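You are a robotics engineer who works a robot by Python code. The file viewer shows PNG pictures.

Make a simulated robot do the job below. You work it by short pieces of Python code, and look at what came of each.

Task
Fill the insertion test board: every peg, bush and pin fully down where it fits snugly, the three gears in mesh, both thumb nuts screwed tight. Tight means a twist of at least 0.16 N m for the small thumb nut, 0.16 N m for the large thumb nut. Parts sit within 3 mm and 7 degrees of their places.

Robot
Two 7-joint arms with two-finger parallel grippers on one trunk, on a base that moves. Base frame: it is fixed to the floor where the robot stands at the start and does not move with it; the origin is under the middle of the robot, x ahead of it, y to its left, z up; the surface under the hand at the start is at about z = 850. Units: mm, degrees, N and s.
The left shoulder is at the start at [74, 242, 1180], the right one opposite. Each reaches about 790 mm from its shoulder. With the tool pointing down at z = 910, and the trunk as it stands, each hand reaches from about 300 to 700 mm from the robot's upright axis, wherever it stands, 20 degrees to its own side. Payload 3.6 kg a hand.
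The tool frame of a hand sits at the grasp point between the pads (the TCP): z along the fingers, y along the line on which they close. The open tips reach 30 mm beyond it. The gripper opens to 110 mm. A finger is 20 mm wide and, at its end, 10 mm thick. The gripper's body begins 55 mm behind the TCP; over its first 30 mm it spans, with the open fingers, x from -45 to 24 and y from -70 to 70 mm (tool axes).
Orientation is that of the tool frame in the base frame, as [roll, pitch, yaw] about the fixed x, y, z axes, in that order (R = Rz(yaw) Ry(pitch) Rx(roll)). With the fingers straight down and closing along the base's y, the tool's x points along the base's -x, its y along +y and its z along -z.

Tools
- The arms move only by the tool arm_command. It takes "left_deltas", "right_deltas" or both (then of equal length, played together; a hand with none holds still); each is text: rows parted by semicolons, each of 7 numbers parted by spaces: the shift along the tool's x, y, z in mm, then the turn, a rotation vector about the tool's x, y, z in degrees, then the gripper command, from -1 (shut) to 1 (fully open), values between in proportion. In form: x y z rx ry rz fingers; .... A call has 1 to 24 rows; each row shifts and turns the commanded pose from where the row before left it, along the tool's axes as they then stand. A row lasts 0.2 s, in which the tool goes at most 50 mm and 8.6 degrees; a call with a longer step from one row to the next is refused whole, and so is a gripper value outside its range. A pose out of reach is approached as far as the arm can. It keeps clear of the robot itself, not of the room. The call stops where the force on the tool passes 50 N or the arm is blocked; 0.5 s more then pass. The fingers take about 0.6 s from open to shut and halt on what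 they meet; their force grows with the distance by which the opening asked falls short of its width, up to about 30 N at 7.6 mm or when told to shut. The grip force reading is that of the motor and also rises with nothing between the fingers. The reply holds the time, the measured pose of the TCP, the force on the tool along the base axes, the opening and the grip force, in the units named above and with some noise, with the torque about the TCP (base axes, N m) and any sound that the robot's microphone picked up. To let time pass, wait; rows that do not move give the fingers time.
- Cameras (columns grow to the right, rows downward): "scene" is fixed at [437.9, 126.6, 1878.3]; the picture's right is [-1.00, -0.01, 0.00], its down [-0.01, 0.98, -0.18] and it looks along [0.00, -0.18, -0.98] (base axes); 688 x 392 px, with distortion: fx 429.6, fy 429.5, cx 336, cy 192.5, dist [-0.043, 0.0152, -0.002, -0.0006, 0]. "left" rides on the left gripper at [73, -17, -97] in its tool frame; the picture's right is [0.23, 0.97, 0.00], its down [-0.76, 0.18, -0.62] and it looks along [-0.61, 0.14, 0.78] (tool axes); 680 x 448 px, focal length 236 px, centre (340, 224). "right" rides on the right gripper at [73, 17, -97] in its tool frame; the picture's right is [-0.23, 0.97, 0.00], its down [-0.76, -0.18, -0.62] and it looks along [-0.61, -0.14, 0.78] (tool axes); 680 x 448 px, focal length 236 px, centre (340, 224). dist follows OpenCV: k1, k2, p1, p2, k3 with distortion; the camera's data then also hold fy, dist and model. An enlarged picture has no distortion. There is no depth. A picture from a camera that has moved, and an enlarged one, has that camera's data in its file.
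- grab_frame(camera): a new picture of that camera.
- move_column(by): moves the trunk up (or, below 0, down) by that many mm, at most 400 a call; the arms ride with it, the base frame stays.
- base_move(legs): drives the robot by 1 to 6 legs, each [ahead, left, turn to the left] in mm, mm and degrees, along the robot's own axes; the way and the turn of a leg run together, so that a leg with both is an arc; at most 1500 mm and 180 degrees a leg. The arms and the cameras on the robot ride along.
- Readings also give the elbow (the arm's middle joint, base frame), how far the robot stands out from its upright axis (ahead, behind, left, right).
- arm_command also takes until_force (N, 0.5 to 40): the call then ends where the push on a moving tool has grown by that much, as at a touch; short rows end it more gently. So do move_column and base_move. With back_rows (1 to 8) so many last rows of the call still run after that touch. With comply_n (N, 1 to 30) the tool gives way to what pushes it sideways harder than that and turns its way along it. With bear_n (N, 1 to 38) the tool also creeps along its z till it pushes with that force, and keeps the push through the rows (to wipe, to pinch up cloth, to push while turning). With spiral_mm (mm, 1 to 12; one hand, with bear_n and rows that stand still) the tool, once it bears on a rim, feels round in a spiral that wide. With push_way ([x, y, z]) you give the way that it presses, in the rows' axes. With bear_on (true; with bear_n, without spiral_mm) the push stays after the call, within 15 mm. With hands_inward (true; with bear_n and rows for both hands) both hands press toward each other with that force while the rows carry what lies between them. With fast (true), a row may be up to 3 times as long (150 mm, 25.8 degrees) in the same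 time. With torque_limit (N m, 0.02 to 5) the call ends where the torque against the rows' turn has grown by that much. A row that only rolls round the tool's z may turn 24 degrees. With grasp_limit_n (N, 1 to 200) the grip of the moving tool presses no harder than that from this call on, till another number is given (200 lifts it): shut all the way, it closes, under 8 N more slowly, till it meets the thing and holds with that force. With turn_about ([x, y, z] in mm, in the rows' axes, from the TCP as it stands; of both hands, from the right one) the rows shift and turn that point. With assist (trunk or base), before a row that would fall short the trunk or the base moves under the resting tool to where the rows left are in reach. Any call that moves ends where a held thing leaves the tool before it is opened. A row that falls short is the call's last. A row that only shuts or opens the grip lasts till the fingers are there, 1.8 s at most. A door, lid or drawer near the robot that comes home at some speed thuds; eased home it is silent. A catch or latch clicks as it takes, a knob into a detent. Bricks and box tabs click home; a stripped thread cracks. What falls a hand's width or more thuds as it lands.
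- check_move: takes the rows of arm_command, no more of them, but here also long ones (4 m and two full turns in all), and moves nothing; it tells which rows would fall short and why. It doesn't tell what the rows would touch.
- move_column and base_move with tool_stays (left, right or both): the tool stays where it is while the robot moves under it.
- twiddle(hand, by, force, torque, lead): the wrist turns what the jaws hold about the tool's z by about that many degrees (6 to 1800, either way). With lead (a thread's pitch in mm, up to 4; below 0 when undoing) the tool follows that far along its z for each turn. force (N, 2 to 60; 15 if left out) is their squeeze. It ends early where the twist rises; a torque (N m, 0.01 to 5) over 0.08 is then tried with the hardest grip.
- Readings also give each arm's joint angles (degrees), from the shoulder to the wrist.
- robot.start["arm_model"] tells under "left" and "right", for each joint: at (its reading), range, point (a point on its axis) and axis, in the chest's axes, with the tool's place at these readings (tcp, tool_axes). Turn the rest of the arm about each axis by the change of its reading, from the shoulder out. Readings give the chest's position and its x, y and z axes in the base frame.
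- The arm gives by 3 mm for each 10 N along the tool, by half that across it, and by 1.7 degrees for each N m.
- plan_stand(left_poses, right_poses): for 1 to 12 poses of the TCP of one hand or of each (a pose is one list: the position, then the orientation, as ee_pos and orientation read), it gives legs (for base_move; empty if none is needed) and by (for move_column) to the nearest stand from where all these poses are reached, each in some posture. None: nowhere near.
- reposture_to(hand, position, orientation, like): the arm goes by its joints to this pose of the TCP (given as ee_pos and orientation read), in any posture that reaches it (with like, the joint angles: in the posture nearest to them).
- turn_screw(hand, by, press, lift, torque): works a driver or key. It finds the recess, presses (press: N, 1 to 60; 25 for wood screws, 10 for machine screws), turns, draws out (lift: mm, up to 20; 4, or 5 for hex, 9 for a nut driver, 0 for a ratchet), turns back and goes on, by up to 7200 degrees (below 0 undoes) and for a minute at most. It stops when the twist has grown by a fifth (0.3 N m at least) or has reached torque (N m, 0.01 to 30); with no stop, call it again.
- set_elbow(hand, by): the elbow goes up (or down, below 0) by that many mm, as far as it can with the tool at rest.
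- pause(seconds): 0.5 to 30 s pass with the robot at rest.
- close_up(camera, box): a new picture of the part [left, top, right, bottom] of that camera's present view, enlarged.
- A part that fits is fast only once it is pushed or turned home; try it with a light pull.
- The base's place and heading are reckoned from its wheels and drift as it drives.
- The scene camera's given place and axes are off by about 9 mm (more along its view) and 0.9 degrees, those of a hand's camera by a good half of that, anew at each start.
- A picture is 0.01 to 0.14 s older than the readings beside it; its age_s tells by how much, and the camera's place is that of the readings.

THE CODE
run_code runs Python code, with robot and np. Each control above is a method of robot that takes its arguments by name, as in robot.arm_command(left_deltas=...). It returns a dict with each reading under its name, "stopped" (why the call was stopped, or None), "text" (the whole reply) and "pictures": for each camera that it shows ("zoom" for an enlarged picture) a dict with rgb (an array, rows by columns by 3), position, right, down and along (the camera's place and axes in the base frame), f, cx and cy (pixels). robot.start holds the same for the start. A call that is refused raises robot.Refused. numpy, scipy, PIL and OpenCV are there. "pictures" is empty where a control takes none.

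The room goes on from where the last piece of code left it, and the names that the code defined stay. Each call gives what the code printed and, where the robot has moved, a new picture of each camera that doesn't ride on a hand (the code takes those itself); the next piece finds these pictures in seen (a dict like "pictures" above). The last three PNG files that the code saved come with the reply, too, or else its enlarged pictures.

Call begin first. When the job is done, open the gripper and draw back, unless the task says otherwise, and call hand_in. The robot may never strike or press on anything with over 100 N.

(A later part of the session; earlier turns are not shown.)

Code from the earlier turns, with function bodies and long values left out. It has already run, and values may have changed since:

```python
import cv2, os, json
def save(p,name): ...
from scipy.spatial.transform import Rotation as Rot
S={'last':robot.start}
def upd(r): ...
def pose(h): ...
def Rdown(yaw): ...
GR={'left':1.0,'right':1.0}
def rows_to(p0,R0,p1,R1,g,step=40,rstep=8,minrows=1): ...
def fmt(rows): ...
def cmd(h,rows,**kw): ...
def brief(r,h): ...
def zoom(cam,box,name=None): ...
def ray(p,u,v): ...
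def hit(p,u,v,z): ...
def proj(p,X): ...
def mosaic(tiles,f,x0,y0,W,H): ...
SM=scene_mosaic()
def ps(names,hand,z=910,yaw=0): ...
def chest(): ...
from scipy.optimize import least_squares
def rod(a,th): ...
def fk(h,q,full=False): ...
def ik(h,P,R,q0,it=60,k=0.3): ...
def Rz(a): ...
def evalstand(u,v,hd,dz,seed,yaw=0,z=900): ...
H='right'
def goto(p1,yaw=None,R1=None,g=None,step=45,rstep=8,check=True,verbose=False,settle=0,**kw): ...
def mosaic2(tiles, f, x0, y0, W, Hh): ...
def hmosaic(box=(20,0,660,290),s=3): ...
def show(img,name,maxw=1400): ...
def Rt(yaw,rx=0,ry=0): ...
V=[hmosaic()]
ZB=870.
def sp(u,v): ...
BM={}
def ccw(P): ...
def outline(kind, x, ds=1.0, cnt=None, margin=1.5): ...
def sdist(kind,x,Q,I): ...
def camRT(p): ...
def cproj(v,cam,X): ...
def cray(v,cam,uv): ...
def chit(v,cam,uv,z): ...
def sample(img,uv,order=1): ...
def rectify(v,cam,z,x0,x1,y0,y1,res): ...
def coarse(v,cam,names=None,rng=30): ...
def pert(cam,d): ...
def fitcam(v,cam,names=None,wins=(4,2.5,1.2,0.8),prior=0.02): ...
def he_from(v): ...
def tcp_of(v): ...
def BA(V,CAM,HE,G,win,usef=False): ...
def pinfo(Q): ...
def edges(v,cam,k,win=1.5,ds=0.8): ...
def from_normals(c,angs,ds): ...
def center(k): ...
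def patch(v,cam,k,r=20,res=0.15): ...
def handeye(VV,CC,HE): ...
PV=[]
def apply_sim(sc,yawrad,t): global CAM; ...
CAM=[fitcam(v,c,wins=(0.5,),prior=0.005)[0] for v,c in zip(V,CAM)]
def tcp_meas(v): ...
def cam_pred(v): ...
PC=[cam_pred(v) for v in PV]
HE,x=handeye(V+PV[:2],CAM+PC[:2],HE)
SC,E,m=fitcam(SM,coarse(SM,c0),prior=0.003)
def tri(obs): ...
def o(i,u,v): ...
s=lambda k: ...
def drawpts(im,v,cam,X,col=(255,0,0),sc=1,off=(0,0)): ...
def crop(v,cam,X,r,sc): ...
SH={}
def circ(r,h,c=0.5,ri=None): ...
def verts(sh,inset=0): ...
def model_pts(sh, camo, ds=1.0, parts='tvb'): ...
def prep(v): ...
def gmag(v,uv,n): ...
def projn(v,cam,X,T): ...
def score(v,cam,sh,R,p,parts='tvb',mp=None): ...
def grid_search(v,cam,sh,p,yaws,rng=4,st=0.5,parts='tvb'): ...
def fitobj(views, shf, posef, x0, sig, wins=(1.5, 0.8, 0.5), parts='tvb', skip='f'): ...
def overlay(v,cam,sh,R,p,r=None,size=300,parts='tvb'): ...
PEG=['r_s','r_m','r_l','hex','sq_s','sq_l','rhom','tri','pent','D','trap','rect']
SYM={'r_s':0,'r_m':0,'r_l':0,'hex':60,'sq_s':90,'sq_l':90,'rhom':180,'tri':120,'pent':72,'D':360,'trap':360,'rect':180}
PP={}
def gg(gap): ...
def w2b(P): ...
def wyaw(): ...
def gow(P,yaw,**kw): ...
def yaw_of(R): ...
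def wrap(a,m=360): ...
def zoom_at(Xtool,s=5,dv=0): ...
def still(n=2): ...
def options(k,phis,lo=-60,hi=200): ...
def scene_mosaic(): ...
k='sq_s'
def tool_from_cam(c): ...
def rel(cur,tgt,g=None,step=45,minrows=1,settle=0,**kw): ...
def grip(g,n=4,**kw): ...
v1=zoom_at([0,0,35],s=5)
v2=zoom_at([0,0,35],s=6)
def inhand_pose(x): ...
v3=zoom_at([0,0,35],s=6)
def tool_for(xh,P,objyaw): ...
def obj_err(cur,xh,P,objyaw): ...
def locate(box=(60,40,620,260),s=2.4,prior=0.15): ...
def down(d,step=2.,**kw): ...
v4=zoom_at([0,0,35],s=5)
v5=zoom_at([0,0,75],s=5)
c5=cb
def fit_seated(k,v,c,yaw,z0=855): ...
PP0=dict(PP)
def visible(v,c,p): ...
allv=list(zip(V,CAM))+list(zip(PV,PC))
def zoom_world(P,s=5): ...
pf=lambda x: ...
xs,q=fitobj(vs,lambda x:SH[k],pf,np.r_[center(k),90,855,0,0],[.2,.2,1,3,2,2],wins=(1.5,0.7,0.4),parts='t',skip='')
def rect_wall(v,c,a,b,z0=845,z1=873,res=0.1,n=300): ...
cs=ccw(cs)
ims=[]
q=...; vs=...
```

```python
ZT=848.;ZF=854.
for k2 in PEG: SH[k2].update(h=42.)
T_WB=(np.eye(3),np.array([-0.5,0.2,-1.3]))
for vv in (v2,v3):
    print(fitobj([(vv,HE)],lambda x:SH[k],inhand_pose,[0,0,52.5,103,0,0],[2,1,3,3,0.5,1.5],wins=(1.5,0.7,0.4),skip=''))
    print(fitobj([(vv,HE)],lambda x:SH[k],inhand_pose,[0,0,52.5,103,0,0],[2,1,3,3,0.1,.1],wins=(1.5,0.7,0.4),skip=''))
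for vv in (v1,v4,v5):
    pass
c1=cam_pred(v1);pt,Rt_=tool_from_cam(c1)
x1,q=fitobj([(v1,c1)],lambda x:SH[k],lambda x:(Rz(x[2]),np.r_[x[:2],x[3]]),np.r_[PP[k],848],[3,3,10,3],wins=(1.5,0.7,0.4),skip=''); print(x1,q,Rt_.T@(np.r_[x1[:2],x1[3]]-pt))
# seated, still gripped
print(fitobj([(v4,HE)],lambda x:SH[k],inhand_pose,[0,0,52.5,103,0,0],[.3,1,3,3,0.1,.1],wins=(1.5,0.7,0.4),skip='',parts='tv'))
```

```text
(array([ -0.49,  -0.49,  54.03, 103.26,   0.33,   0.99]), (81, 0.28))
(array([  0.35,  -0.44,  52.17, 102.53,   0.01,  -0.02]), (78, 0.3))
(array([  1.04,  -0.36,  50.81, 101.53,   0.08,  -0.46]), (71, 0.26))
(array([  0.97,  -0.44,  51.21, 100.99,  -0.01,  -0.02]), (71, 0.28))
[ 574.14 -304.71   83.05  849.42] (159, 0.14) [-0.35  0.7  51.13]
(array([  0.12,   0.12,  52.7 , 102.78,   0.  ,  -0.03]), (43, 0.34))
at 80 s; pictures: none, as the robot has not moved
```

```python
BM['board']=('poly',ccw(cs)[::-1].ravel().copy())
for win in (1.5,0.6):
    EE=[edges(v,c,'board',win,ds=3) for v,c in allv[:13]]
    o=least_squares(lambda x:np.concatenate([sdist('poly',x,chit(v,c,e[0],ZB)[:,:2],e[1]) for (v,c),e in zip(allv,EE) if len(e[1])]),BM['board'][1],loss='cauchy',f_scale=0.15)
    BM['board']=('poly',o.x); print(pinfo(o.x),np.median(np.abs(o.fun)))
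PLACED={'sq_s':(SH['sq_s'],Rz(90),np.r_[center('sq_s'),ZF])}
HELD=[None]
def hull_px(v,cam,sh,R,p,zlo=None):
    Q,_=verts(sh,-0.6); z0=0 if zlo is None else max(0,zlo-p[2]); X=np.vstack([np.c_[Q,np.full(len(Q),z)] for z in (z0,sh['h']+0.5)])@R.T+p
    if ((X-cam[1])@cam[0][:,2]).min()<10: return None
    return cv2.convexHull(np.round(cproj(v,cam,X)).astype(np.int32))
def occl(v,cam):
    m=np.zeros(v['rgb'].shape[:2],np.uint8)
    for sh,R,p in PLACED.values():
        hh=hull_px(v,cam,sh,R,p,ZB)
        if hh is not None: cv2.fillPoly(m,[hh],1)
    if HELD[0] is not None and 'tcp' in v: cv2.fillPoly(m,[hull_px(v,HE,*HELD[0])],1)
    return m.astype(np.float32)
def fitcam(v,cam,names=None,wins=(4,2.5,1.2,0.8),prior=0.02):
    for win in wins:
        oc=occl(v,cam); E={}
        for k in (names or BM):
            e=edges(v,cam,k,win,ds=3 if k=='board' else 0.8)
            if len(e[1])>8:
                ok=np.nan_to_num(sample(oc,e[0]),nan=1)<0.3
                if ok.sum()>5: E[k]=(e[0][ok],e[1][ok])
        def res(d):
            c=pert(cam,d); return np.concatenate([sdist(*BM[k],chit(v,c,e[0],ZB)[:,:2],e[1]) for k,e in E.items()]+[prior*d*np.array([3,3,3,1,1,1])])
        o=least_squares(res,np.zeros(6),loss='cauchy',f_scale=max(0.12,win/6)); cam=pert(cam,o.x)
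    return cam,E,np.median(np.abs(o.fun[:-6]))
def support(k,phi):
    Q,_=verts(SH[k]); n=np.array([np.cos(np.radians(phi)),np.sin(np.radians(phi))]); d=Q@n; return d.max()-d.min(),n*(d.max()+d.min())/2
def travel(P,yaw,zsafe=985,**kw):
    p,R=pose(H)
    if p[2]<zsafe-8: goto([p[0],p[1],zsafe])
    p,R=pose(H); y0=yaw_of(T_WB[0]@R); y0=y0 if y0>-100 else y0+360
    pw=T_WB[0]@p+T_WB[1]; tgt=np.r_[P[:2],max(zsafe,P[2])]
    if abs(yaw-y0)>150: gow((pw+tgt)/2,(yaw+y0)/2)
    return gow(tgt,yaw,**kw)
ST={}
def measure_part(k,Xtool,search=False,s=5,parts='tvb'):
    v=zoom_at(Xtool,s=s); c=cam_pred(v); x0=np.array(PP[k],float); rnd=not SYM[k]
    if search:
        sc,p,y=grid_search(v,c,SH[k],np.r_[x0[:2],ZT],[x0[2]] if rnd else x0[2]+np.arange(-6,6.1,2),rng=4,st=0.5,parts=parts); x0=np.r_[p[:2],y]
    x,q=fitobj([(v,c)],lambda x:SH[k],lambda x:(Rz(x[2]),np.r_[x[:2],x[3]]),np.r_[x0,ZT],[3,3,.01 if rnd else 5,0.5],wins=(1.5,0.7,0.4),skip='',parts=parts)
    im=overlay(v,c,SH[k],Rz(x[2]),np.r_[x[:2],x[3]],size=340,parts=parts)
    print('  part',k,x,'moved',x[:3]-PP[k],q)
    return x,q,tool_from_cam(c),im
def pick(k,y1,phi,ztip=871.,extra=16,parts='tvb',nmin=70):
    w,off=support(k,phi); ims=ST['ims']=[]
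    travel(np.r_[PP[k][:2],0],y1,g=gg(w+30)); zh=max(945,ztip+30+40)
    gow(np.r_[PP[k][:2],zh],y1,settle=2)
    x,q,cur,im=measure_part(k,[0,0,zh-ZT-SH[k]['h']/2],True,parts=parts); ims.append(im)
    if q[0]<nmin or q[1]>0.45 or np.linalg.norm(x[:2]-PP[k][:2])>4.5: show(im,'a.png'); raise RuntimeError('part not as expected')
    y1+=x[2]-PP[k][2]; PP[k]=x[:3]; Rg=Rdown(y1)
    gp=lambda x:x[:2]+Rz(x[2])[:2,:2]@off
    t1=(np.r_[gp(x),max(ZT+SH[k]['h']+35,ztip+45)],Rg); rel(cur,t1,g=gg(w+extra),settle=1)
    t2=(np.r_[gp(x),ztip+30],Rg); r=rel(t1,t2,step=15,settle=1,until_force=6)
    if r['stopped'] or abs(r[H+'_force'][2])>4: brief(r,H); raise RuntimeError('touch')
    x,q,cur,im=measure_part(k,[0,0,ztip+30-ZT-SH[k]['h']/2],parts=parts); ims.append(im)
    if q[0]<nmin*0.7 or np.linalg.norm(x[:2]-PP[k][:2])>3: show(im,'a.png'); raise RuntimeError('part not as expected')
    d=cur[1].T@(np.r_[gp(x),cur[0][2]]-cur[0]); zs=[cur[0][2]]
    if abs(d[0])>1.5 or abs(d[1])>0.9: cmd(H,[[d[0],d[1],0,0,0,0,GR[H]],[0]*6+[GR[H]]]); zs=[]
    r=grip(-1,5); v=zoom_at([0,0,35],s=6); zs.append(tool_from_cam(cam_pred(v))[0][2]); brief(r,H)
    if abs(r[H+'_finger_gap']-(w-1))>2.5: raise RuntimeError('gap %.1f for width %.1f'%(r[H+'_finger_gap'],w))
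    cmd(H,[[0,0,-d_,0,0,0,-1] for d_ in (5,15,30,30,0)])
    Ro=Rg.T@Rz(PP[k][2]); po=Rg.T@np.r_[-Rz(PP[k][2])[:2,:2]@off,0]; po[2]=np.mean(zs)-ZT
    ST['x0']=np.r_[po,wrap(PP[k][2]-y1),0,0]; ST['w']=w
    return inhand(k,parts=parts)
def inhand(k,parts='tvb',sig=None):
    v=zoom_at([0,0,ST['x0'][2]-SH[k]['h']/2],s=6)
    xh,q=fitobj([(v,HE)],lambda x:SH[k],inhand_pose,ST['x0'],sig or [2,1,0.4,1.0 if SYM[k] else .01,0.2,0.4],wins=(2,1.2,0.7,0.4),skip='',parts=parts)
    print('  in hand',xh,'vs',ST['x0'],q); ST['xh']=xh; HELD[0]=(SH[k],*inhand_pose(xh))
    ST['ims'].append(overlay(v,HE,SH[k],*inhand_pose(xh),size=340,parts=parts)); return xh
def align(P,oy,tol=0.45,n=6):
    for i in range(n):
        cur,vb,cb=locate(); e,a=obj_err(cur,ST['xh'],P,oy); print('  err',e,a)
        if np.linalg.norm(e[:2])<tol and abs(e[2])<1.5 and np.abs(a).max()<0.5: return cur
        rel(cur,tool_for(ST['xh'],P,oy),step=15,settle=2)
    cur,vb,cb=locate(); print('  err',*obj_err(cur,ST['xh'],P,oy)); return cur
def above(k,y2,oy,C,z):
    tg=tool_for(ST['xh'],np.r_[C,z],oy); travel(tg[0],y2); return goto(w2b(tg[0]),R1=T_WB[0].T@tg[1],settle=2)
def insert(k,y2,m,C=None,ztop=ZB,zbot=ZF):
    C=center(k) if C is None else C
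    oy=m if SYM[k] else y2+ST['xh'][3]; ST.update(oy=oy,C=C)
    above(k,y2,oy,C,ztop+14); inhand(k)
    cur=align(np.r_[C,ztop+3],oy)
    r=down(ztop+3-zbot+5,until_force=12); r=still(2); brief(r,H)
    cur,vb,cb=locate(); e,a=obj_err(cur,ST['xh'],np.r_[C,zbot],oy); print('  seated err',e,a)
    return e
def release(k,extra=12,z0=ZF):
    down(-3.5,step=3.5); grip(gg(ST['w']+extra),3); HELD[0]=None; down(-45,step=15); still(1)
    PLACED[k]=(SH[k],Rz(ST['oy']),np.r_[ST['C'],z0]); cur,vb,cb=locate(); v=zoom_world(np.r_[ST['C'],z0+SH[k]['h']-10],5)
    xs,q=fitobj([(v,cb)],lambda x:SH[k],lambda x:(Rz(x[2]),np.r_[x[:2],x[3]]),np.r_[ST['C'],ST['oy'],z0+1],[.1,.1,1 if SYM[k] else .01,3],wins=(1.5,0.7,0.4),parts='t',skip=''); print('  placed',k,xs,q)
    ST['ims'].append(overlay(v,cb,SH[k],Rz(xs[2]),np.r_[xs[:2],xs[3]],size=340,parts='t')); show(np.hstack(ST['ims'][-4:]),'a.png')
for k2 in ['pent','D','trap','tri','hex','rhom','rect','sq_l']:
    ph=np.degrees(SH[k2]['A']); ph={'D':ph[:1],'trap':ph[1:2],'rect':ph[:1],'sq_l':ph[:2],'rhom':ph[:2],'hex':ph[:3]}.get(k2,ph)
    print(k2,np.array(options(k2,ph)[:3]).tolist())
k='pent'; o=options(k,np.degrees(SH[k]['A']))[0]; pick(k,o[0],o[2]); show(np.hstack(ST['ims']),'a.png')
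```

```text
(array([521.73,  96.21]), array([220.2 , 336.77, 220.27, 336.77]), array([  77.22,  -12.78, -102.78,  167.21]), array([-168.39, -110.12, -168.38, -110.12])) 0.07879538866820468
(array([521.73,  96.21]), array([220.2 , 336.77, 220.27, 336.77]), array([  77.22,  -12.78, -102.78,  167.2 ]), array([-168.4 , -110.12, -168.38, -110.12])) 0.08109950595911819
pent [[-2.2, 25.2, 43.2, 72.0], [33.9, -10.7, -100.7, 0.0], [-2.2, -46.8, 43.2, 0.0]]
D [[-47.4, 7.2, 97.2, 0.0], [132.6, 187.2, 97.2, 0.0]]
trap [[171.2, 47.2, 137.2, 0.0]]
tri [[10.7, 62.3, -147.7, 120.0], [-49.4, 2.3, -27.7, 120.0], [70.5, 2.2, 92.2, 0.0]]
hex [[35.4, 32.3, 122.3, 0.0], [-24.7, 32.2, 62.2, 60.0], [35.4, -27.7, 122.3, 300.0]]
rhom [[-33.3, 38.2, 128.2, 180.0], [84.8, -23.8, 66.2, 0.0], [146.7, 38.2, 128.2, 0.0]]
rect [[-37.9, -42.8, 47.2, 0.0], [-37.9, 137.2, 47.2, 180.0], [142.1, -42.8, 47.2, 180.0]]
sq_l [[-4.0, 17.2, 17.2, 90.0], [86.1, 17.2, 107.2, 0.0], [-4.0, 107.2, 17.2, 180.0]]
  part pent [ 450.56 -186.54   44.63  847.96] moved [-0.11  1.99  0.04] (224, 0.24)
  part pent [ 450.52 -187.04   44.52  848.14] moved [-0.04 -0.5  -0.11] (222, 0.18)
right t 89.8 pos [451.1, -187.8, 902.9] ori [-179.9, 0.2, 177.8] F [0.1, -0.6, -0.4] M [0.02, 0.03, -0.02] gap 18.3 gf 30.0 stop: None
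  in hand [-1.15  0.4  52.65 46.38 -0.15  0.12] vs [-0.    1.05 52.99 46.79  0.    0.  ] (122, 0.13)
at 91 s; pictures: scene, a.png
```

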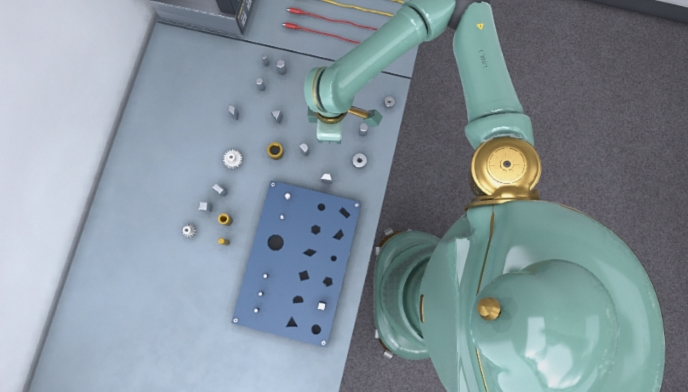

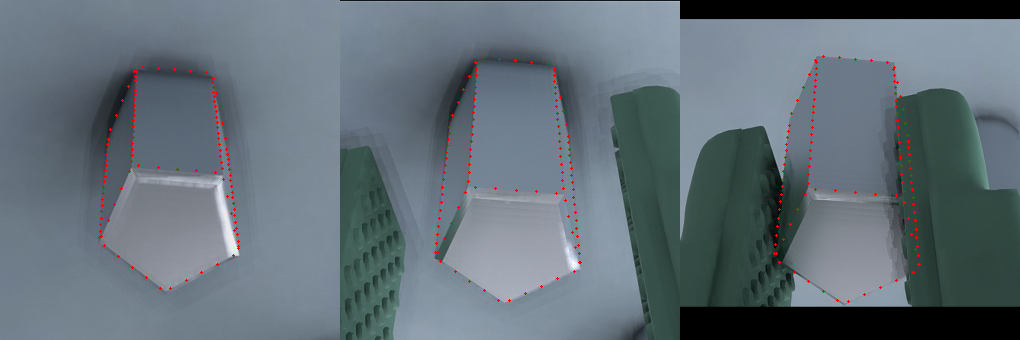

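```python
def finish(k,e,**kw):
    if abs(e[2])<2.0: release(k,**kw); return True
    show(zoom_at([0,0,40],s=5),'a.png'); print('NOT SEATED'); return False
e=insert(k,o[1],o[3]); finish(k,e)
```

```text
in hand [-1.05  0.43 52.58 46.71 -0.04  0.09] vs [-0.    1.05 52.99 46.79  0.    0.  ] (122, 0.18)
  loc d [-0.4   0.14  0.7 ] [0.09 0.11 0.05] 12 745 0.045
  err [ 2.07 -0.58 11.59] [-0.24 -0.01  0.76]
  loc d [ 0.07 -0.45  0.01] [0.06 0.13 0.01] 10 577 0.044
  err [-0.53  1.72  0.6 ] [ 0.25  0.11 -0.26]
  loc d [1.14 0.11 0.54] [0.02 0.06 0.05] 11 604 0.043
  err [0.71 0.09 0.16] [-0.09  0.1   0.12]
  loc d [ 0.81  0.21 -0.01] [ 0.06  0.12 -0.03] 10 578 0.047
  err [ 0.08  0.14 -0.28] [-0.07  0.13  0.08]
right t 100.5 pos [451.3, 139.5, 906.6] ori [-179.7, 0.2, -154.7] F [1.7, -0.4, 1.4] M [0.02, -0.06, -0.02] gap 18.3 gf 29.9 stop: None
  loc d [ 0.37 -0.22 -0.04] [0.09 0.02 0.02] 7 493 0.048
  seated err [ 0.62  0.26 -0.97] [-0.08 -0.18  0.06]
  loc d [-0.13  0.42 -0.13] [ 0.09  0.12 -0.02] 14 929 0.047
  placed pent [451.36 139.88  72.24 854.17] (50, 0.21)
at 103 s; pictures: scene, a.png
```

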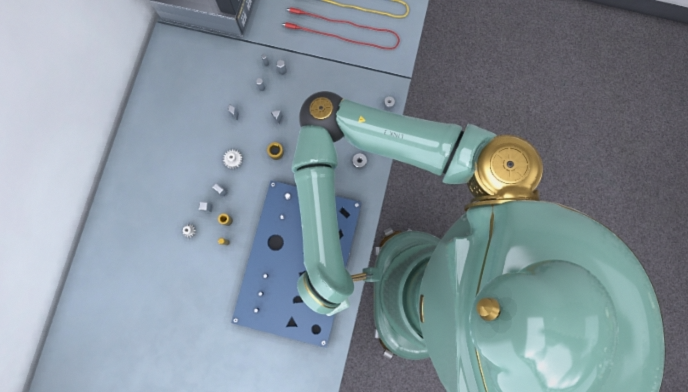

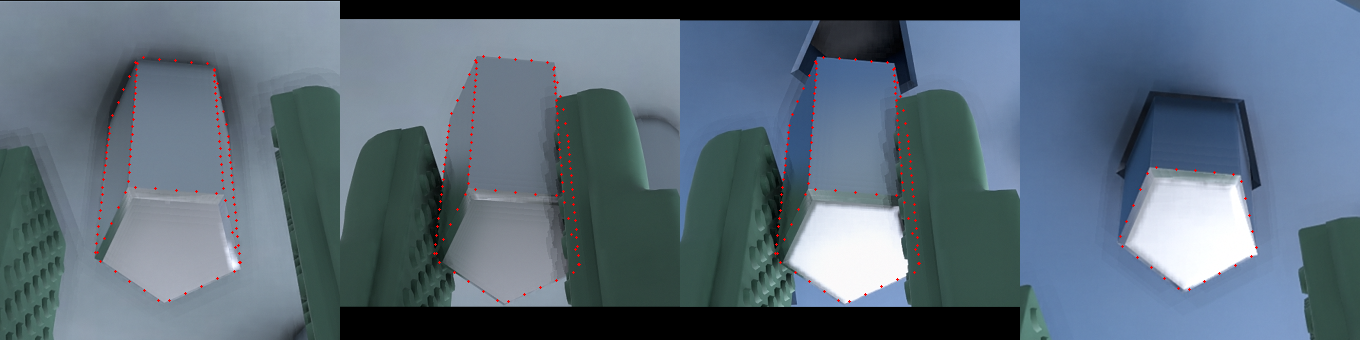

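```python
ZBIAS=-1.0
import inspect
_pick=pick
def inhand(k,parts='tvb',sig=None):
    if not ST.get('biased') is ST['x0']:
        ST['x0'][2]+=ZBIAS; ST['x0'][1]-=0.3; ST['biased']=ST['x0']
    v=zoom_at([0,0,ST['x0'][2]-SH[k]['h']/2],s=6)
    xh,q=fitobj([(v,HE)],lambda x:SH[k],inhand_pose,ST['x0'],sig or [2,1,0.4,1.0 if SYM[k] else .01,0.2,0.4],wins=(2,1.2,0.7,0.4),skip='',parts=parts)
    print('  in hand',xh,'vs',ST['x0'],q); ST['xh']=xh; HELD[0]=(SH[k],*inhand_pose(xh))
    ST['ims'].append(overlay(v,HE,SH[k],*inhand_pose(xh),size=340,parts=parts))
    if q[0]<35 or q[1]>0.5: show(np.hstack(ST['ims'][-4:]),'a.png'); raise RuntimeError('poor in-hand fit')
    return xh
def release(k,extra=12,z0=ZF,name='a.png'):
    fz=S['last'][H+'_force'][2]
    if fz>4: down(-0.25*fz,step=5)
    grip(gg(ST['w']+extra),3); HELD[0]=None; down(-45,step=15); still(1)
    PLACED[k]=(SH[k],Rz(ST['oy']),np.r_[ST['C'],z0]); cur,vb,cb=locate(); v=zoom_world(np.r_[ST['C'],z0+SH[k]['h']-10],5)
    xs,q=fitobj([(v,cb)],lambda x:SH[k],lambda x:(Rz(x[2]),np.r_[x[:2],x[3]]),np.r_[ST['C'],ST['oy'],z0+1],[.1,.1,1 if SYM[k] else .01,3],wins=(1.5,0.7,0.4),parts='t',skip=''); print('  placed',k,xs,q)
    ST['ims'].append(overlay(v,cb,SH[k],Rz(xs[2]),np.r_[xs[:2],xs[3]],size=340,parts='t')); show(np.hstack(ST['ims'][-4:]),name)
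k='D'; o=(-47.4,7.2,97.2,0.0); pick(k,o[0],o[2]); e=insert(k,o[1],o[3]); finish(k,e)
```

```text
part D [ 515.23 -166.96  307.34  847.48] moved [-0.59  1.23  1.91] (166, 0.22)
  part D [ 515.98 -166.69  306.03  848.49] moved [ 0.75  0.26 -1.31] (175, 0.14)
right t 110.7 pos [512.7, -169.0, 901.9] ori [-179.9, -0.3, 134.5] F [-0.8, -1.0, 1.2] M [-0.04, 0.02, 0.01] gap 13.6 gf 30.1 stop: None
  in hand [-1.05  3.37 51.74 -7.37 -0.13 -0.19] vs [ 0.    3.3  51.71 -7.17  0.    0.  ] (69, 0.21)
  in hand [-0.88  3.42 51.79 -7.53 -0.07 -0.55] vs [ 0.    3.3  51.71 -7.17  0.    0.  ] (71, 0.15)
  loc d [-0.38 -0.41  0.42] [-0.04 -0.   -0.  ] 12 749 0.042
  err [ 0.39  0.65 11.2 ] [-0.12 -0.69  0.16]
  loc d [ 1.35 -1.16  0.05] [0.07 0.05 0.06] 11 699 0.035
  err [ 0.01 -0.45  0.65] [-0.13  0.25 -0.21]
  loc d [ 0.25 -1.16 -0.26] [0.01 0.09 0.12] 11 691 0.035
  err [-0.6  -1.05  0.1 ] [-0.13  0.2  -0.18]
  loc d [-0.45 -0.48 -0.81] [0.03 0.07 0.08] 11 683 0.035
  err [-0.11  0.2  -0.3 ] [ 0.37 -0.28  0.34]
right t 121.9 pos [516.7, 179.9, 907.8] ori [179.9, -0.3, -172.2] F [-1.0, -1.2, 2.0] M [-0.04, 0.1, -0.01] gap 13.6 gf 30.0 stop: None
  loc d [ 0.44  0.88 -0.49] [0.07 0.05 0.09] 10 572 0.032
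  seated err [0.04 0.4  0.64] [ 0.29 -0.2   0.32]
  loc d [ 0.56 -0.12  0.79] [0.04 0.03 0.02] 12 800 0.047
  placed D [517.76 184.08   0.35 854.13] (38, 0.31)
at 124 s; pictures: scene, a.png
```

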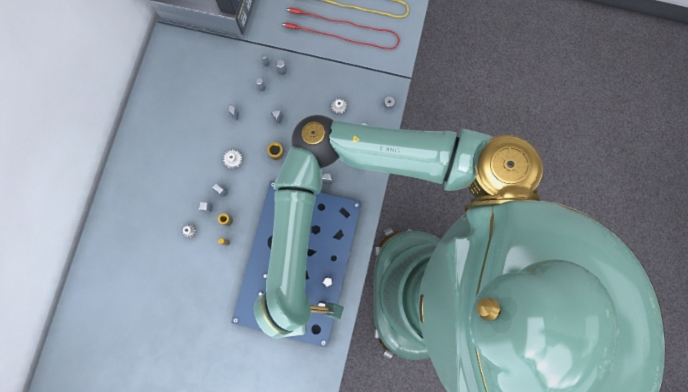

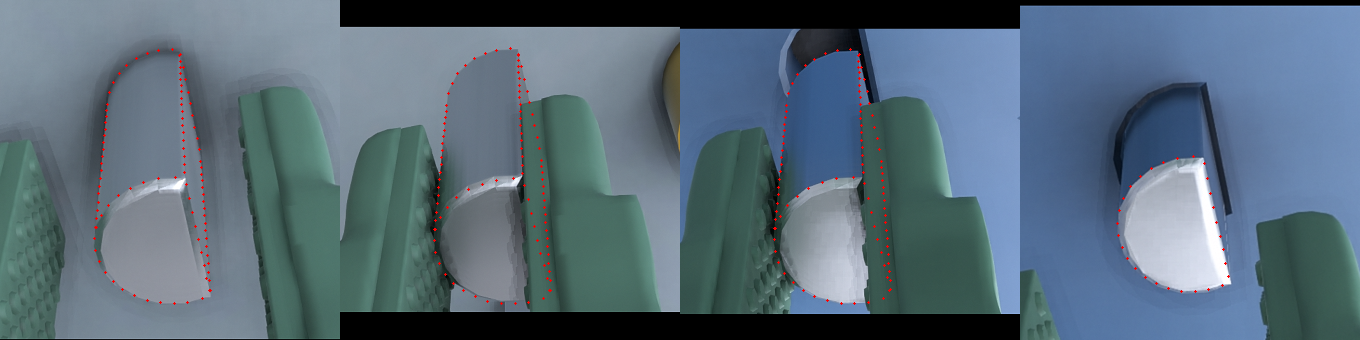

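```python
k='tri'; o=(10.7,62.3,-147.7,120.0); pick(k,o[0],o[2]); e=insert(k,o[1],o[3]); finish(k,e)
```

```text
part tri [ 583.92 -249.71   69.71  847.64] moved [1.04 0.67 1.37] (141, 0.34)
  part tri [ 582.47 -250.24   70.53  848.47] moved [-1.45 -0.53  0.82] (149, 0.27)
right t 131.6 pos [582.2, -246.4, 903.3] ori [179.9, 0.0, -168.2] F [-0.4, -0.4, 1.4] M [-0.03, 0.0, 0.0] gap 19.8 gf 30.3 stop: None
  in hand [-1.34 -3.82 53.65 56.66 -0.11 -0.03] vs [ 0.   -3.74 53.31 57.63  0.    0.  ] (76, 0.17)
  in hand [-1.3  -3.78 53.65 56.6   0.19 -0.6 ] vs [ 0.   -3.74 53.31 57.63  0.    0.  ] (114, 0.13)
  loc d [ 0.6  -0.72  0.17] [-0.05  0.01 -0.05] 5 290 0.035
  err [1.6  0.29 9.82] [ 0.42 -0.53 -0.38]
  loc d [0.58 0.44 0.04] [-0.06 -0.    0.08] 5 245 0.033
  err [-0.49  0.13 -0.55] [-0.06  0.05  0.11]
  loc d [0.18 0.72 0.35] [-0.13 -0.06  0.1 ] 5 252 0.034
  err [1.09 0.42 1.03] [-0.09  0.02  0.12]
  loc d [ 1.19  0.43 -0.21] [-0.08 -0.03  0.06] 5 217 0.029
  err [-0.58 -0.48 -0.69] [-0.07  0.05  0.09]
  loc d [0.09 0.8  0.02] [-0.1   0.    0.11] 5 243 0.029
  err [-0.08  0.76  0.94] [-0.08  0.02  0.13]
  loc d [ 0.01 -0.4   0.52] [-0.05  0.03  0.01] 5 243 0.03
  err [-0.35  0.16 -0.52] [ 0.42  0.06 -0.38]
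right t 142.7 pos [527.9, 232.9, 923.4] ori [179.7, -0.1, -116.8] F [-1.7, -0.4, 0.2] M [-0.03, 0.04, 0.0] gap 19.8 gf 29.9 stop: None
  loc d [ 0.42 -0.    0.3 ] [-0.12  0.07  0.01] 5 232 0.031
  seated err [ 0.12 -0.08 14.65] [ 0.35 -0.07 -0.23]
NOT SEATED
at 143 s; pictures: scene, a.png
```

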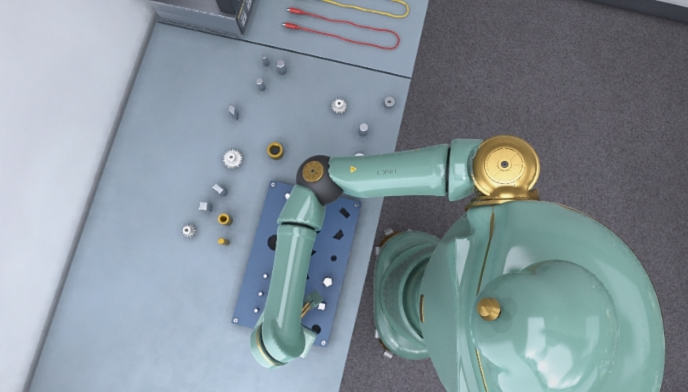

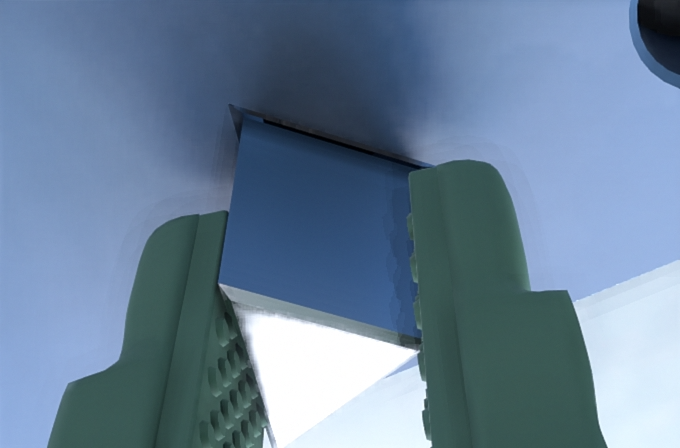

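```python
r=cmd(H,[[0]*6+[-1]]*4,bear_n=10,spiral_mm=1.5); print(r['text'][-700:]); brief(r,H)
cur,vb,cb=locate(); e,a=obj_err(cur,ST['xh'],np.r_[ST['C'],ZF],ST['oy']); print(e,a)
show(zoom_at([0,0,40],s=5),'a.png')
```

```text
525.7, 232.7, 909.9]
right_orientation: [-179.6, -0.2, -118.0]
right_force: [3.3, -1.1, 8.8]
right_mean force: [-0.22, -1.34, 7.29]
right_moment: [0.04, -0.12, 0.09]
right_finger_gap: 19.8
right_finger_force: 29.7
right_joint angles: [81.8, 5.3, -84.7, 90.2, 111.0, -115.0, 59.3]
right_elbow: [461.9, -48.8, 1089.0]
right joints allow a turn about the tool's z of: [120.0, -250.0]
the right tool went since the first touch: [-0.6, 0.2, -0.1]
trunk travel left (down, up): [-296.0, 468.0]
robot x, y, heading: [92.4, 195.5, -0.5]
stands out: [496.0, 325.0, 621.0, 306.0]
chest position: [145.1, 195.4, 1182.6]
chest axes: [[0.9884, -0.0046, -0.1519], [0.0046, 1.0, -0.0003], [0.1519, -0.0004, 0.9884]]
right t 160.7 pos [525.7, 232.7, 909.9] ori [-179.6, -0.2, -118.0] F [3.3, -1.1, 8.8] M [0.04, -0.12, 0.09] gap 19.8 gf 29.7 stop: None
  loc d [1.23 0.35 0.12] [0.01 0.02 0.06] 4 217 0.027
[-0.45 -0.19  0.87] [ 0.14 -0.58 -1.33]
at 161 s; pictures: scene, a.png
```

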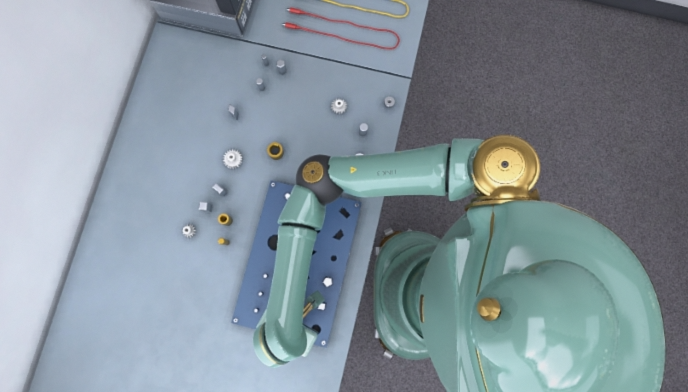

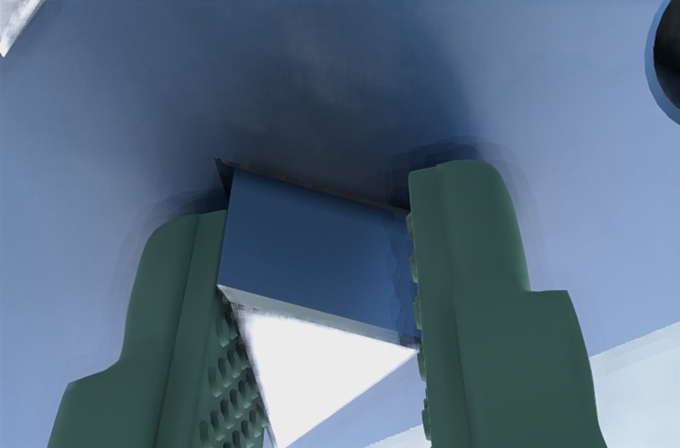

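```python
release(k,name='b.png')
def seat_err(zbot):
    cur,vb,cb=locate(); e,a=obj_err(cur,ST['xh'],np.r_[ST['C'],zbot],ST['oy']); print('  seated err',e,a); return e
def insert(k,y2,m,C=None,ztop=ZB,zbot=ZF,parts='tvb'):
    C=center(k) if C is None else C
    oy=m if SYM[k] else y2+ST['xh'][3]; ST.update(oy=oy,C=C)
    above(k,y2,oy,C,ztop+14); inhand(k,parts=parts)
    cur=align(np.r_[C,ztop+3],oy,tol=0.55)
    r=down(ztop+3-zbot+5,until_force=12); r=still(2); brief(r,H)
    e=seat_err(zbot)
    if 2<e[2]<ztop-zbot+0.5:
        r=cmd(H,[[0]*6+[-1]]*10,bear_n=10); brief(r,H); e=seat_err(zbot)
    return e
k='hex'; o=(-24.7,32.2,62.2,60.0); pick(k,o[0],o[2]); e=insert(k,o[1],o[3]); finish(k,e)
```

```text
loc d [ 1.29 -0.3   0.46] [-0.07  0.03  0.02] 5 268 0.034
  placed tri [530.23 233.47 119.84 853.23] (51, 0.24)
  part hex [ 579.05 -378.52    2.41  847.96] moved [ 0.65  1.29 -0.68] (226, 0.21)
  part hex [ 578.81 -378.6     2.51  848.16] moved [-0.24 -0.08  0.11] (222, 0.16)
right t 173.5 pos [579.1, -378.6, 904.0] ori [-179.9, 0.1, 154.2] F [0.1, 0.2, -0.4] M [0.04, 0.01, 0.02] gap 17.8 gf 29.9 stop: None
  in hand [ 0.72 -0.27 53.53 28.01  0.01 -0.49] vs [ 0.   -0.3  53.01 27.79  0.    0.  ] (133, 0.13)
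  in hand [ 0.77 -0.25 53.59 28.16 -0.02 -0.35] vs [ 0.   -0.3  53.01 27.79  0.    0.  ] (154, 0.17)
  loc d [ 0.58 -0.3  -0.74] [-0.03 -0.06  0.01] 13 807 0.038
  err [ 1.13 -1.1  10.35] [-0.34  0.2   0.48]
  loc d [ 0.8  -1.35 -0.28] [0.02 0.11 0.02] 13 726 0.035
  err [-0.46  1.02  0.45] [ 0.19 -0.29 -0.02]
  loc d [ 0.27 -1.55  0.77] [ 0.03  0.1  -0.  ] 13 735 0.033
  err [-0.28 -0.03 -0.09] [ 0.19  0.3  -0.04]
right t 183.6 pos [484.4, 23.9, 909.1] ori [-179.9, -0.3, -148.1] F [1.9, 0.1, 1.2] M [0.05, -0.11, -0.03] gap 17.8 gf 30.7 stop: None
  loc d [-0.26 -1.92  0.21] [ 0.03  0.11 -0.02] 9 555 0.027
  seated err [-0.07 -0.22  0.68] [-0.01  0.01 -0.  ]
  loc d [ 0.77 -1.05 -0.07] [ 0.04  0.   -0.02] 14 873 0.041
  placed hex [482.18  21.69  60.26 853.57] (53, 0.29)
at 186 s; pictures: scene, b.png, a.png
```

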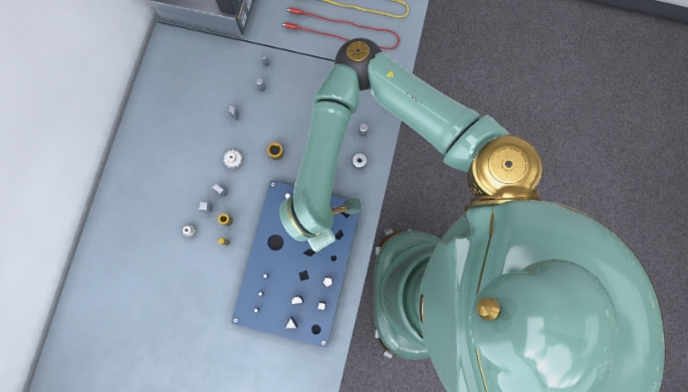

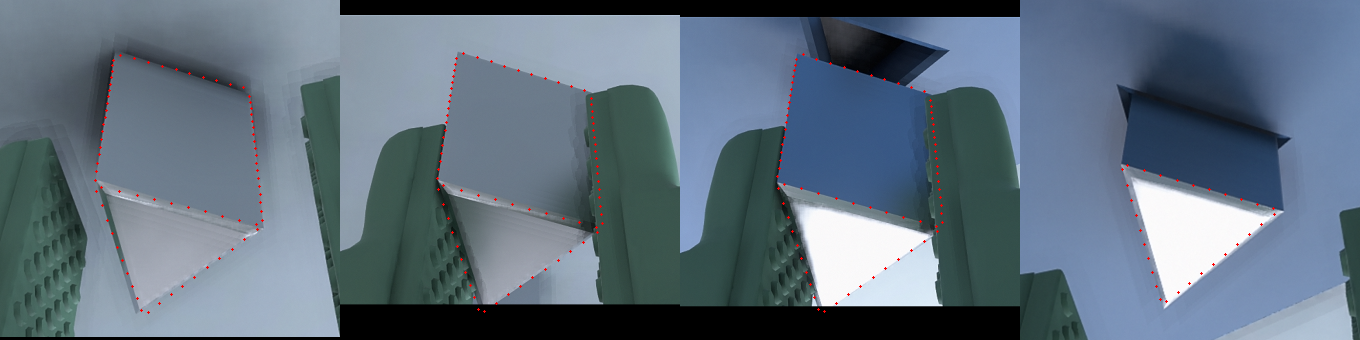

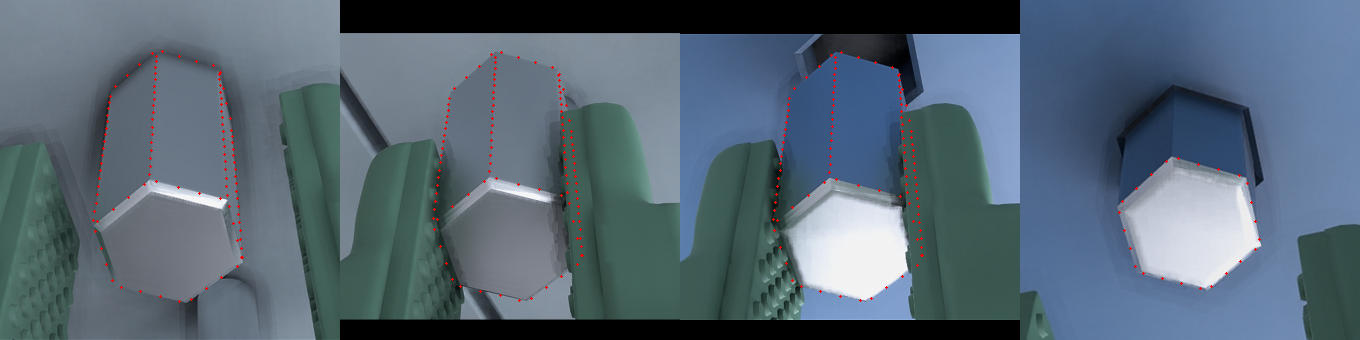

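```python
k='r_m'; pick(k,-15,90); e=insert(k,30,0)
if finish(k,e,name='b.png'):
    k='r_s'; pick(k,-25,90); e=insert(k,15,0); finish(k,e)
```

```text
part r_m [ 627.74 -331.69   -0.    847.84] moved [-0.44  1.7  -0.  ] (142, 0.19)
  part r_m [ 627.71 -331.99   -0.    848.64] moved [-0.03 -0.3  -0.  ] (143, 0.23)
right t 194.5 pos [628.4, -331.7, 902.4] ori [180.0, -0.3, 165.0] F [-0.5, -0.3, -0.1] M [-0.01, 0.02, -0.01] gap 14.5 gf 29.9 stop: None
  in hand [-0.24 -0.29 52.31 15.    0.03 -0.75] vs [ 0.   -0.3  51.87 15.    0.    0.  ] (83, 0.16)
  in hand [-0.17 -0.26 52.34 15.    0.03 -0.61] vs [ 0.   -0.3  51.87 15.    0.    0.  ] (66, 0.16)
  loc d [ 1.01 -1.11  0.73] [ 0.05  0.06 -0.03] 10 654 0.032
  err [ 0.62 -1.82 11.37] [-0.25  0.22 -0.16]
  loc d [ 0.32 -1.29  1.32] [-0.12  0.08  0.06] 10 587 0.023
  err [ 1.48 -0.72  0.47] [ 0.27 -0.26  0.33]
  loc d [ 0.2  -1.09  0.2 ] [-0.05  0.18  0.04] 10 569 0.03
  err [-0.18  0.25  0.48] [-0.22  0.41 -0.17]
right t 203.9 pos [471.6, -29.8, 907.9] ori [-179.9, -0.8, -150.2] F [0.0, -0.5, 2.2] M [0.01, 0.01, -0.02] gap 14.5 gf 29.9 stop: None
  loc d [ 0.45 -0.56 -0.63] [0.04 0.14 0.07] 7 446 0.019
  seated err [0.02 0.08 0.65] [-0.14  0.22 -0.19]
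  loc d [ 0.43 -0.98  0.69] [0.03 0.01 0.04] 12 714 0.041
  placed r_m [470.21 -31.15  45.   854.32] (48, 0.18)
  part r_s [ 619.74 -397.16   -0.    848.01] moved [ 0.02  1.53 -0.  ] (142, 0.22)
  part r_s [ 619.3  -397.18   -0.    848.23] moved [-0.44 -0.02 -0.  ] (139, 0.19)
right t 214.1 pos [620.1, -397.5, 904.9] ori [-179.7, 0.1, 155.1] F [0.5, 0.9, 0.1] M [-0.01, 0.02, 0.03] gap 10.4 gf 30.2 stop: None
  in hand [-1.29 -0.46 55.03 25.   -0.04 -0.26] vs [ 0.   -0.3  54.87 25.    0.    0.  ] (76, 0.13)
  in hand [-1.28 -0.46 54.96 25.   -0.01 -0.11] vs [ 0.   -0.3  54.87 25.    0.    0.  ] (64, 0.11)
  loc d [ 0.25 -0.94 -0.24] [ 0.04  0.06 -0.04] 12 666 0.067
  err [ 0.37  0.38 11.15] [-0.15  0.36 -0.11]
  loc d [ 0.17 -0.24  0.07] [0.07 0.05 0.05] 11 607 0.064
  err [-0.58  0.36 -1.26] [ 0.34 -0.05  0.43]
  loc d [-0.09 -0.23  0.38] [0.03 0.06 0.  ] 12 633 0.069
  err [-0.26  0.1   0.36] [-0.17  0.01 -0.11]
right t 224.5 pos [439.1, 87.3, 908.5] ori [-179.9, 0.2, -165.1] F [2.6, 1.4, 0.5] M [0.05, -0.11, -0.03] gap 10.4 gf 30.0 stop: None
  loc d [-0.74 -0.38  0.86] [-0.04  0.09  0.01] 10 542 0.068
  seated err [ 0.33 -0.18 -0.6 ] [-0.04 -0.14 -0.1 ]
  loc d [-0.6  -0.4  -0.13] [ 0.06  0.05 -0.03] 12 675 0.066
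  placed r_s [439.37  86.96  40.   853.54] (48, 0.36)
at 227 s; pictures: scene, b.png, a.png
```

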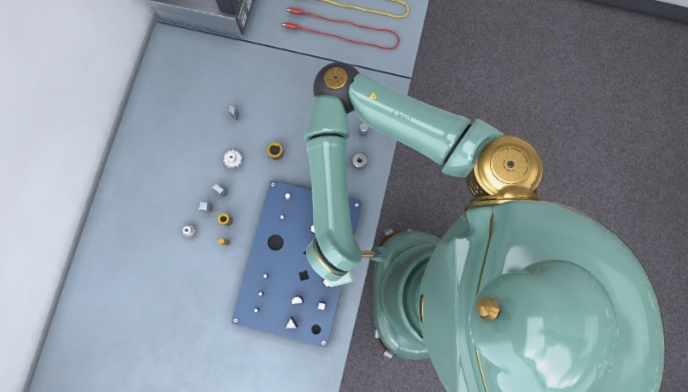

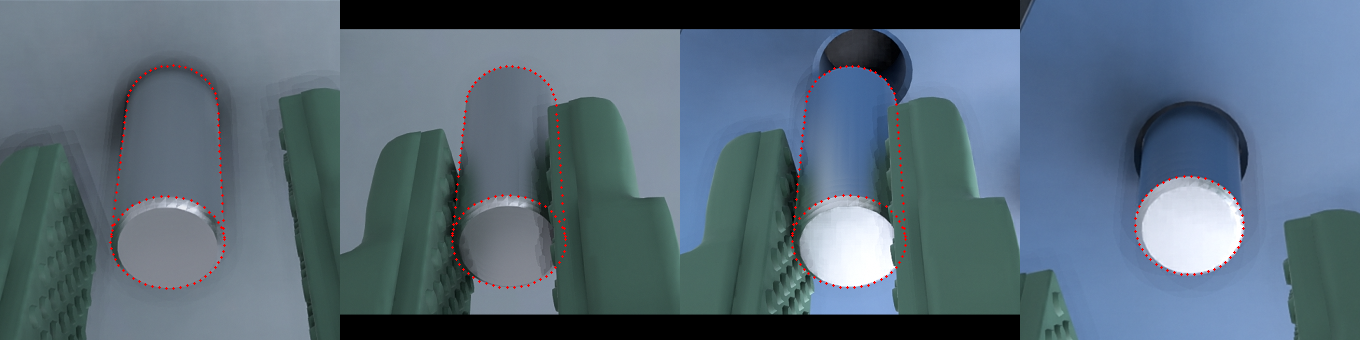

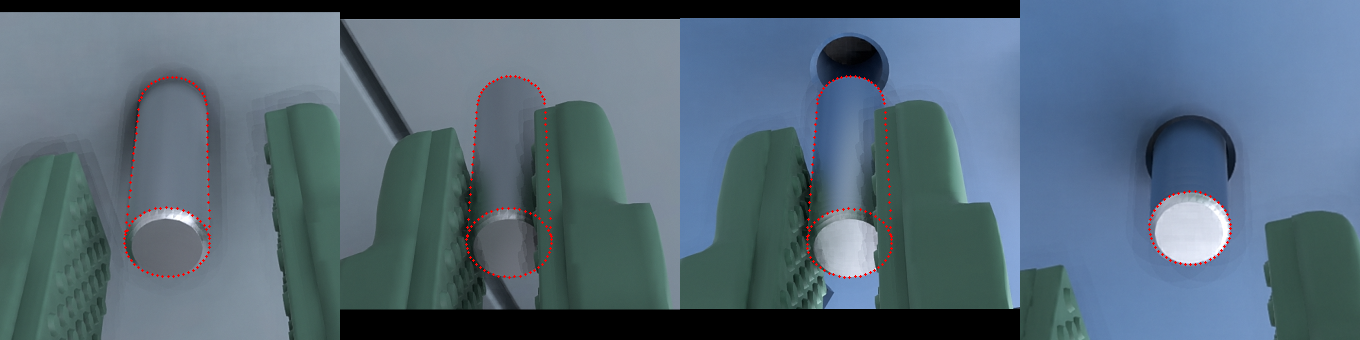

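```python
def shoulder():
    c,C=chest(); return T_WB[0]@(c+C@np.array([19.3,-241.6,0]))+T_WB[1]
def travel(P,yaw,zsafe=985,**kw):
    p,R=pose(H)
    if p[2]<zsafe-8: goto([p[0],p[1],zsafe])
    p,R=pose(H); y0=yaw_of(T_WB[0]@R); y0=y0 if y0>-100 else y0+360
    pw=T_WB[0]@p+T_WB[1]; tgt=np.r_[P[:2],max(zsafe,P[2])]; s=shoulder()[:2]
    d=tgt[:2]-pw[:2]; t=np.clip((s-pw[:2])@d/(d@d+1e-9),0,1); q=pw[:2]+t*d; dist=np.linalg.norm(q-s)
    if 0.05<t<0.95 and dist<290:
        gow(np.r_[s+(q-s)/dist*310,max(pw[2],tgt[2])],y0+(yaw-y0)*np.clip(t,0.3,0.7))
    elif abs(yaw-y0)>150: gow((pw+tgt)/2,(yaw+y0)/2)
    return gow(tgt,yaw,**kw)
k='r_l'; pick(k,-20,90); e=insert(k,-15,0); finish(k,e,name='b.png')
```

```text
part r_l [ 374.08 -219.18   -0.    847.71] moved [ 0.28  1.97 -0.  ] (139, 0.26)
  part r_l [ 374.1  -219.74   -0.    848.09] moved [ 0.02 -0.55 -0.  ] (142, 0.21)
right t 235.2 pos [373.6, -220.2, 900.3] ori [-179.8, -0.3, 160.1] F [-0.4, 0.3, -0.8] M [0.0, 0.01, 0.0] gap 18.5 gf 30.5 stop: None
  in hand [ 0.22 -0.33 50.95 20.    0.02 -0.64] vs [ 0.   -0.3  50.53 20.    0.    0.  ] (75, 0.12)
  in hand [ 0.35 -0.27 50.84 20.    0.04 -0.49] vs [ 0.   -0.3  50.53 20.    0.    0.  ] (66, 0.17)
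  loc d [1.09 0.73 0.01] [0.05 0.11 0.11] 8 418 0.057
  err [0.92 0.48 9.51] [0.06 0.34 0.24]
  loc d [ 0.3  -0.07  0.08] [0.06 0.14 0.04] 7 354 0.054
  err [-0.4   0.22 -0.55] [ 0.09 -0.02 -0.22]
right t 245.4 pos [475.4, 245.9, 906.7] ori [-179.9, -0.2, 164.7] F [0.6, -3.4, 2.3] M [-0.07, -0.08, -0.02] gap 18.5 gf 30.1 stop: None
  loc d [1.06 0.11 0.59] [0.22 0.46 0.05] 5 215 0.05
  seated err [-0.1   0.38  0.81] [ 0.01  0.2  -0.28]
  loc d [0.08 0.26 0.61] [ 0.02  0.03 -0.01] 11 587 0.056
  placed r_l [475.41 245.85   5.   853.65] (48, 0.46)
at 248 s; pictures: scene, b.png
```

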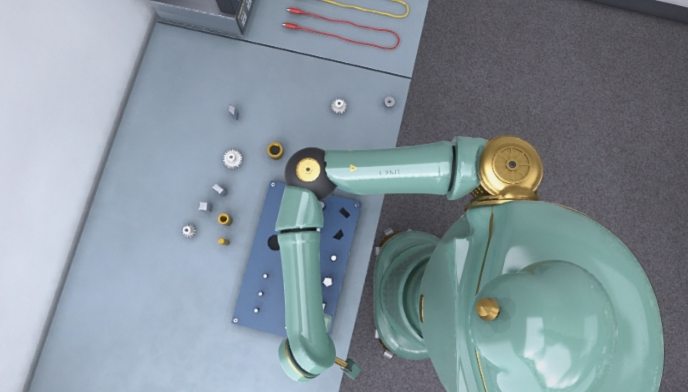

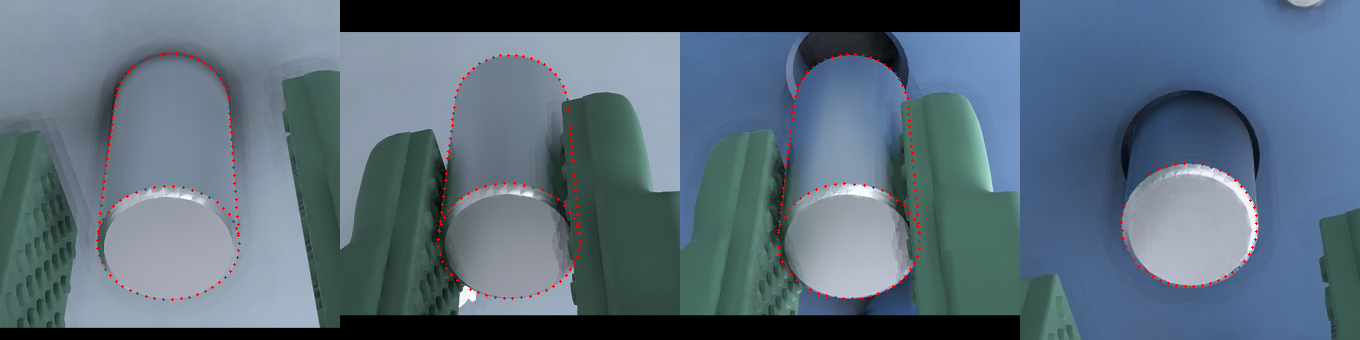

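```python
k='trap'; o=(171.2,47.2,137.2,0.0); pick(k,o[0],o[2],ztip=872); e=insert(k,o[1],o[3]); finish(k,e)
```

```text
part trap [459.09 -98.64 123.87 848.07] moved [ 0.11  0.68 -0.17] (188, 0.23)
  part trap [459.28 -99.45 123.99 848.85] moved [ 0.19 -0.81  0.11] (190, 0.2)
right t 258.6 pos [461.0, -98.7, 905.0] ori [-179.8, -0.1, -9.1] F [-0.6, -0.1, 1.1] M [0.0, 0.0, 0.02] gap 13.2 gf 30.1 stop: None
  in hand [ -1.05  -1.2   54.18 -47.25  -0.09  -0.49] vs [ -0.    -1.18  54.32 -47.15   0.     0.  ] (86, 0.22)
  in hand [ -1.01  -1.36  54.29 -47.76  -0.04  -0.34] vs [ -0.    -1.18  54.32 -47.15   0.     0.  ] (135, 0.22)
  loc d [ 0.47 -1.13 -0.01] [-0.04 -0.03  0.04] 8 427 0.035
  err [ 1.78  0.87 12.11] [ 0.02 -0.11 -0.32]
  loc d [-1.25 -3.49  0.05] [ 1.03 -0.24  0.1 ] 8 344 0.062
  err [ 0.58 -0.27  1.76] [ 1.11 -0.28 -0.26]
  loc d [-0.39 -0.36  0.3 ] [ 0.04 -0.02 -0.03] 8 365 0.033
  err [-0.64 -1.1  -0.68] [-1.37  0.24  0.22]
  loc d [ 0.17 -0.46  0.1 ] [-0.05  0.   -0.02] 8 366 0.025
  err [0.3  0.31 0.11] [ 0.21 -0.19  0.22]
right t 270.5 pos [427.9, 34.2, 909.5] ori [-179.8, 0.1, -132.2] F [1.6, 0.0, 1.2] M [-0.06, -0.09, -0.03] gap 13.2 gf 29.7 stop: None
  loc d [-0.02 -0.92  0.11] [-0.1   0.01  0.07] 5 280 0.025
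  seated err [0.23 0.19 0.02] [ 0.17 -0.34  0.16]
  loc d [ 0.71 -0.19  0.28] [-0.02  0.    0.04] 8 434 0.035
  placed trap [427.95  33.65   0.64 853.73] (62, 0.23)
at 273 s; pictures: scene, a.png
```

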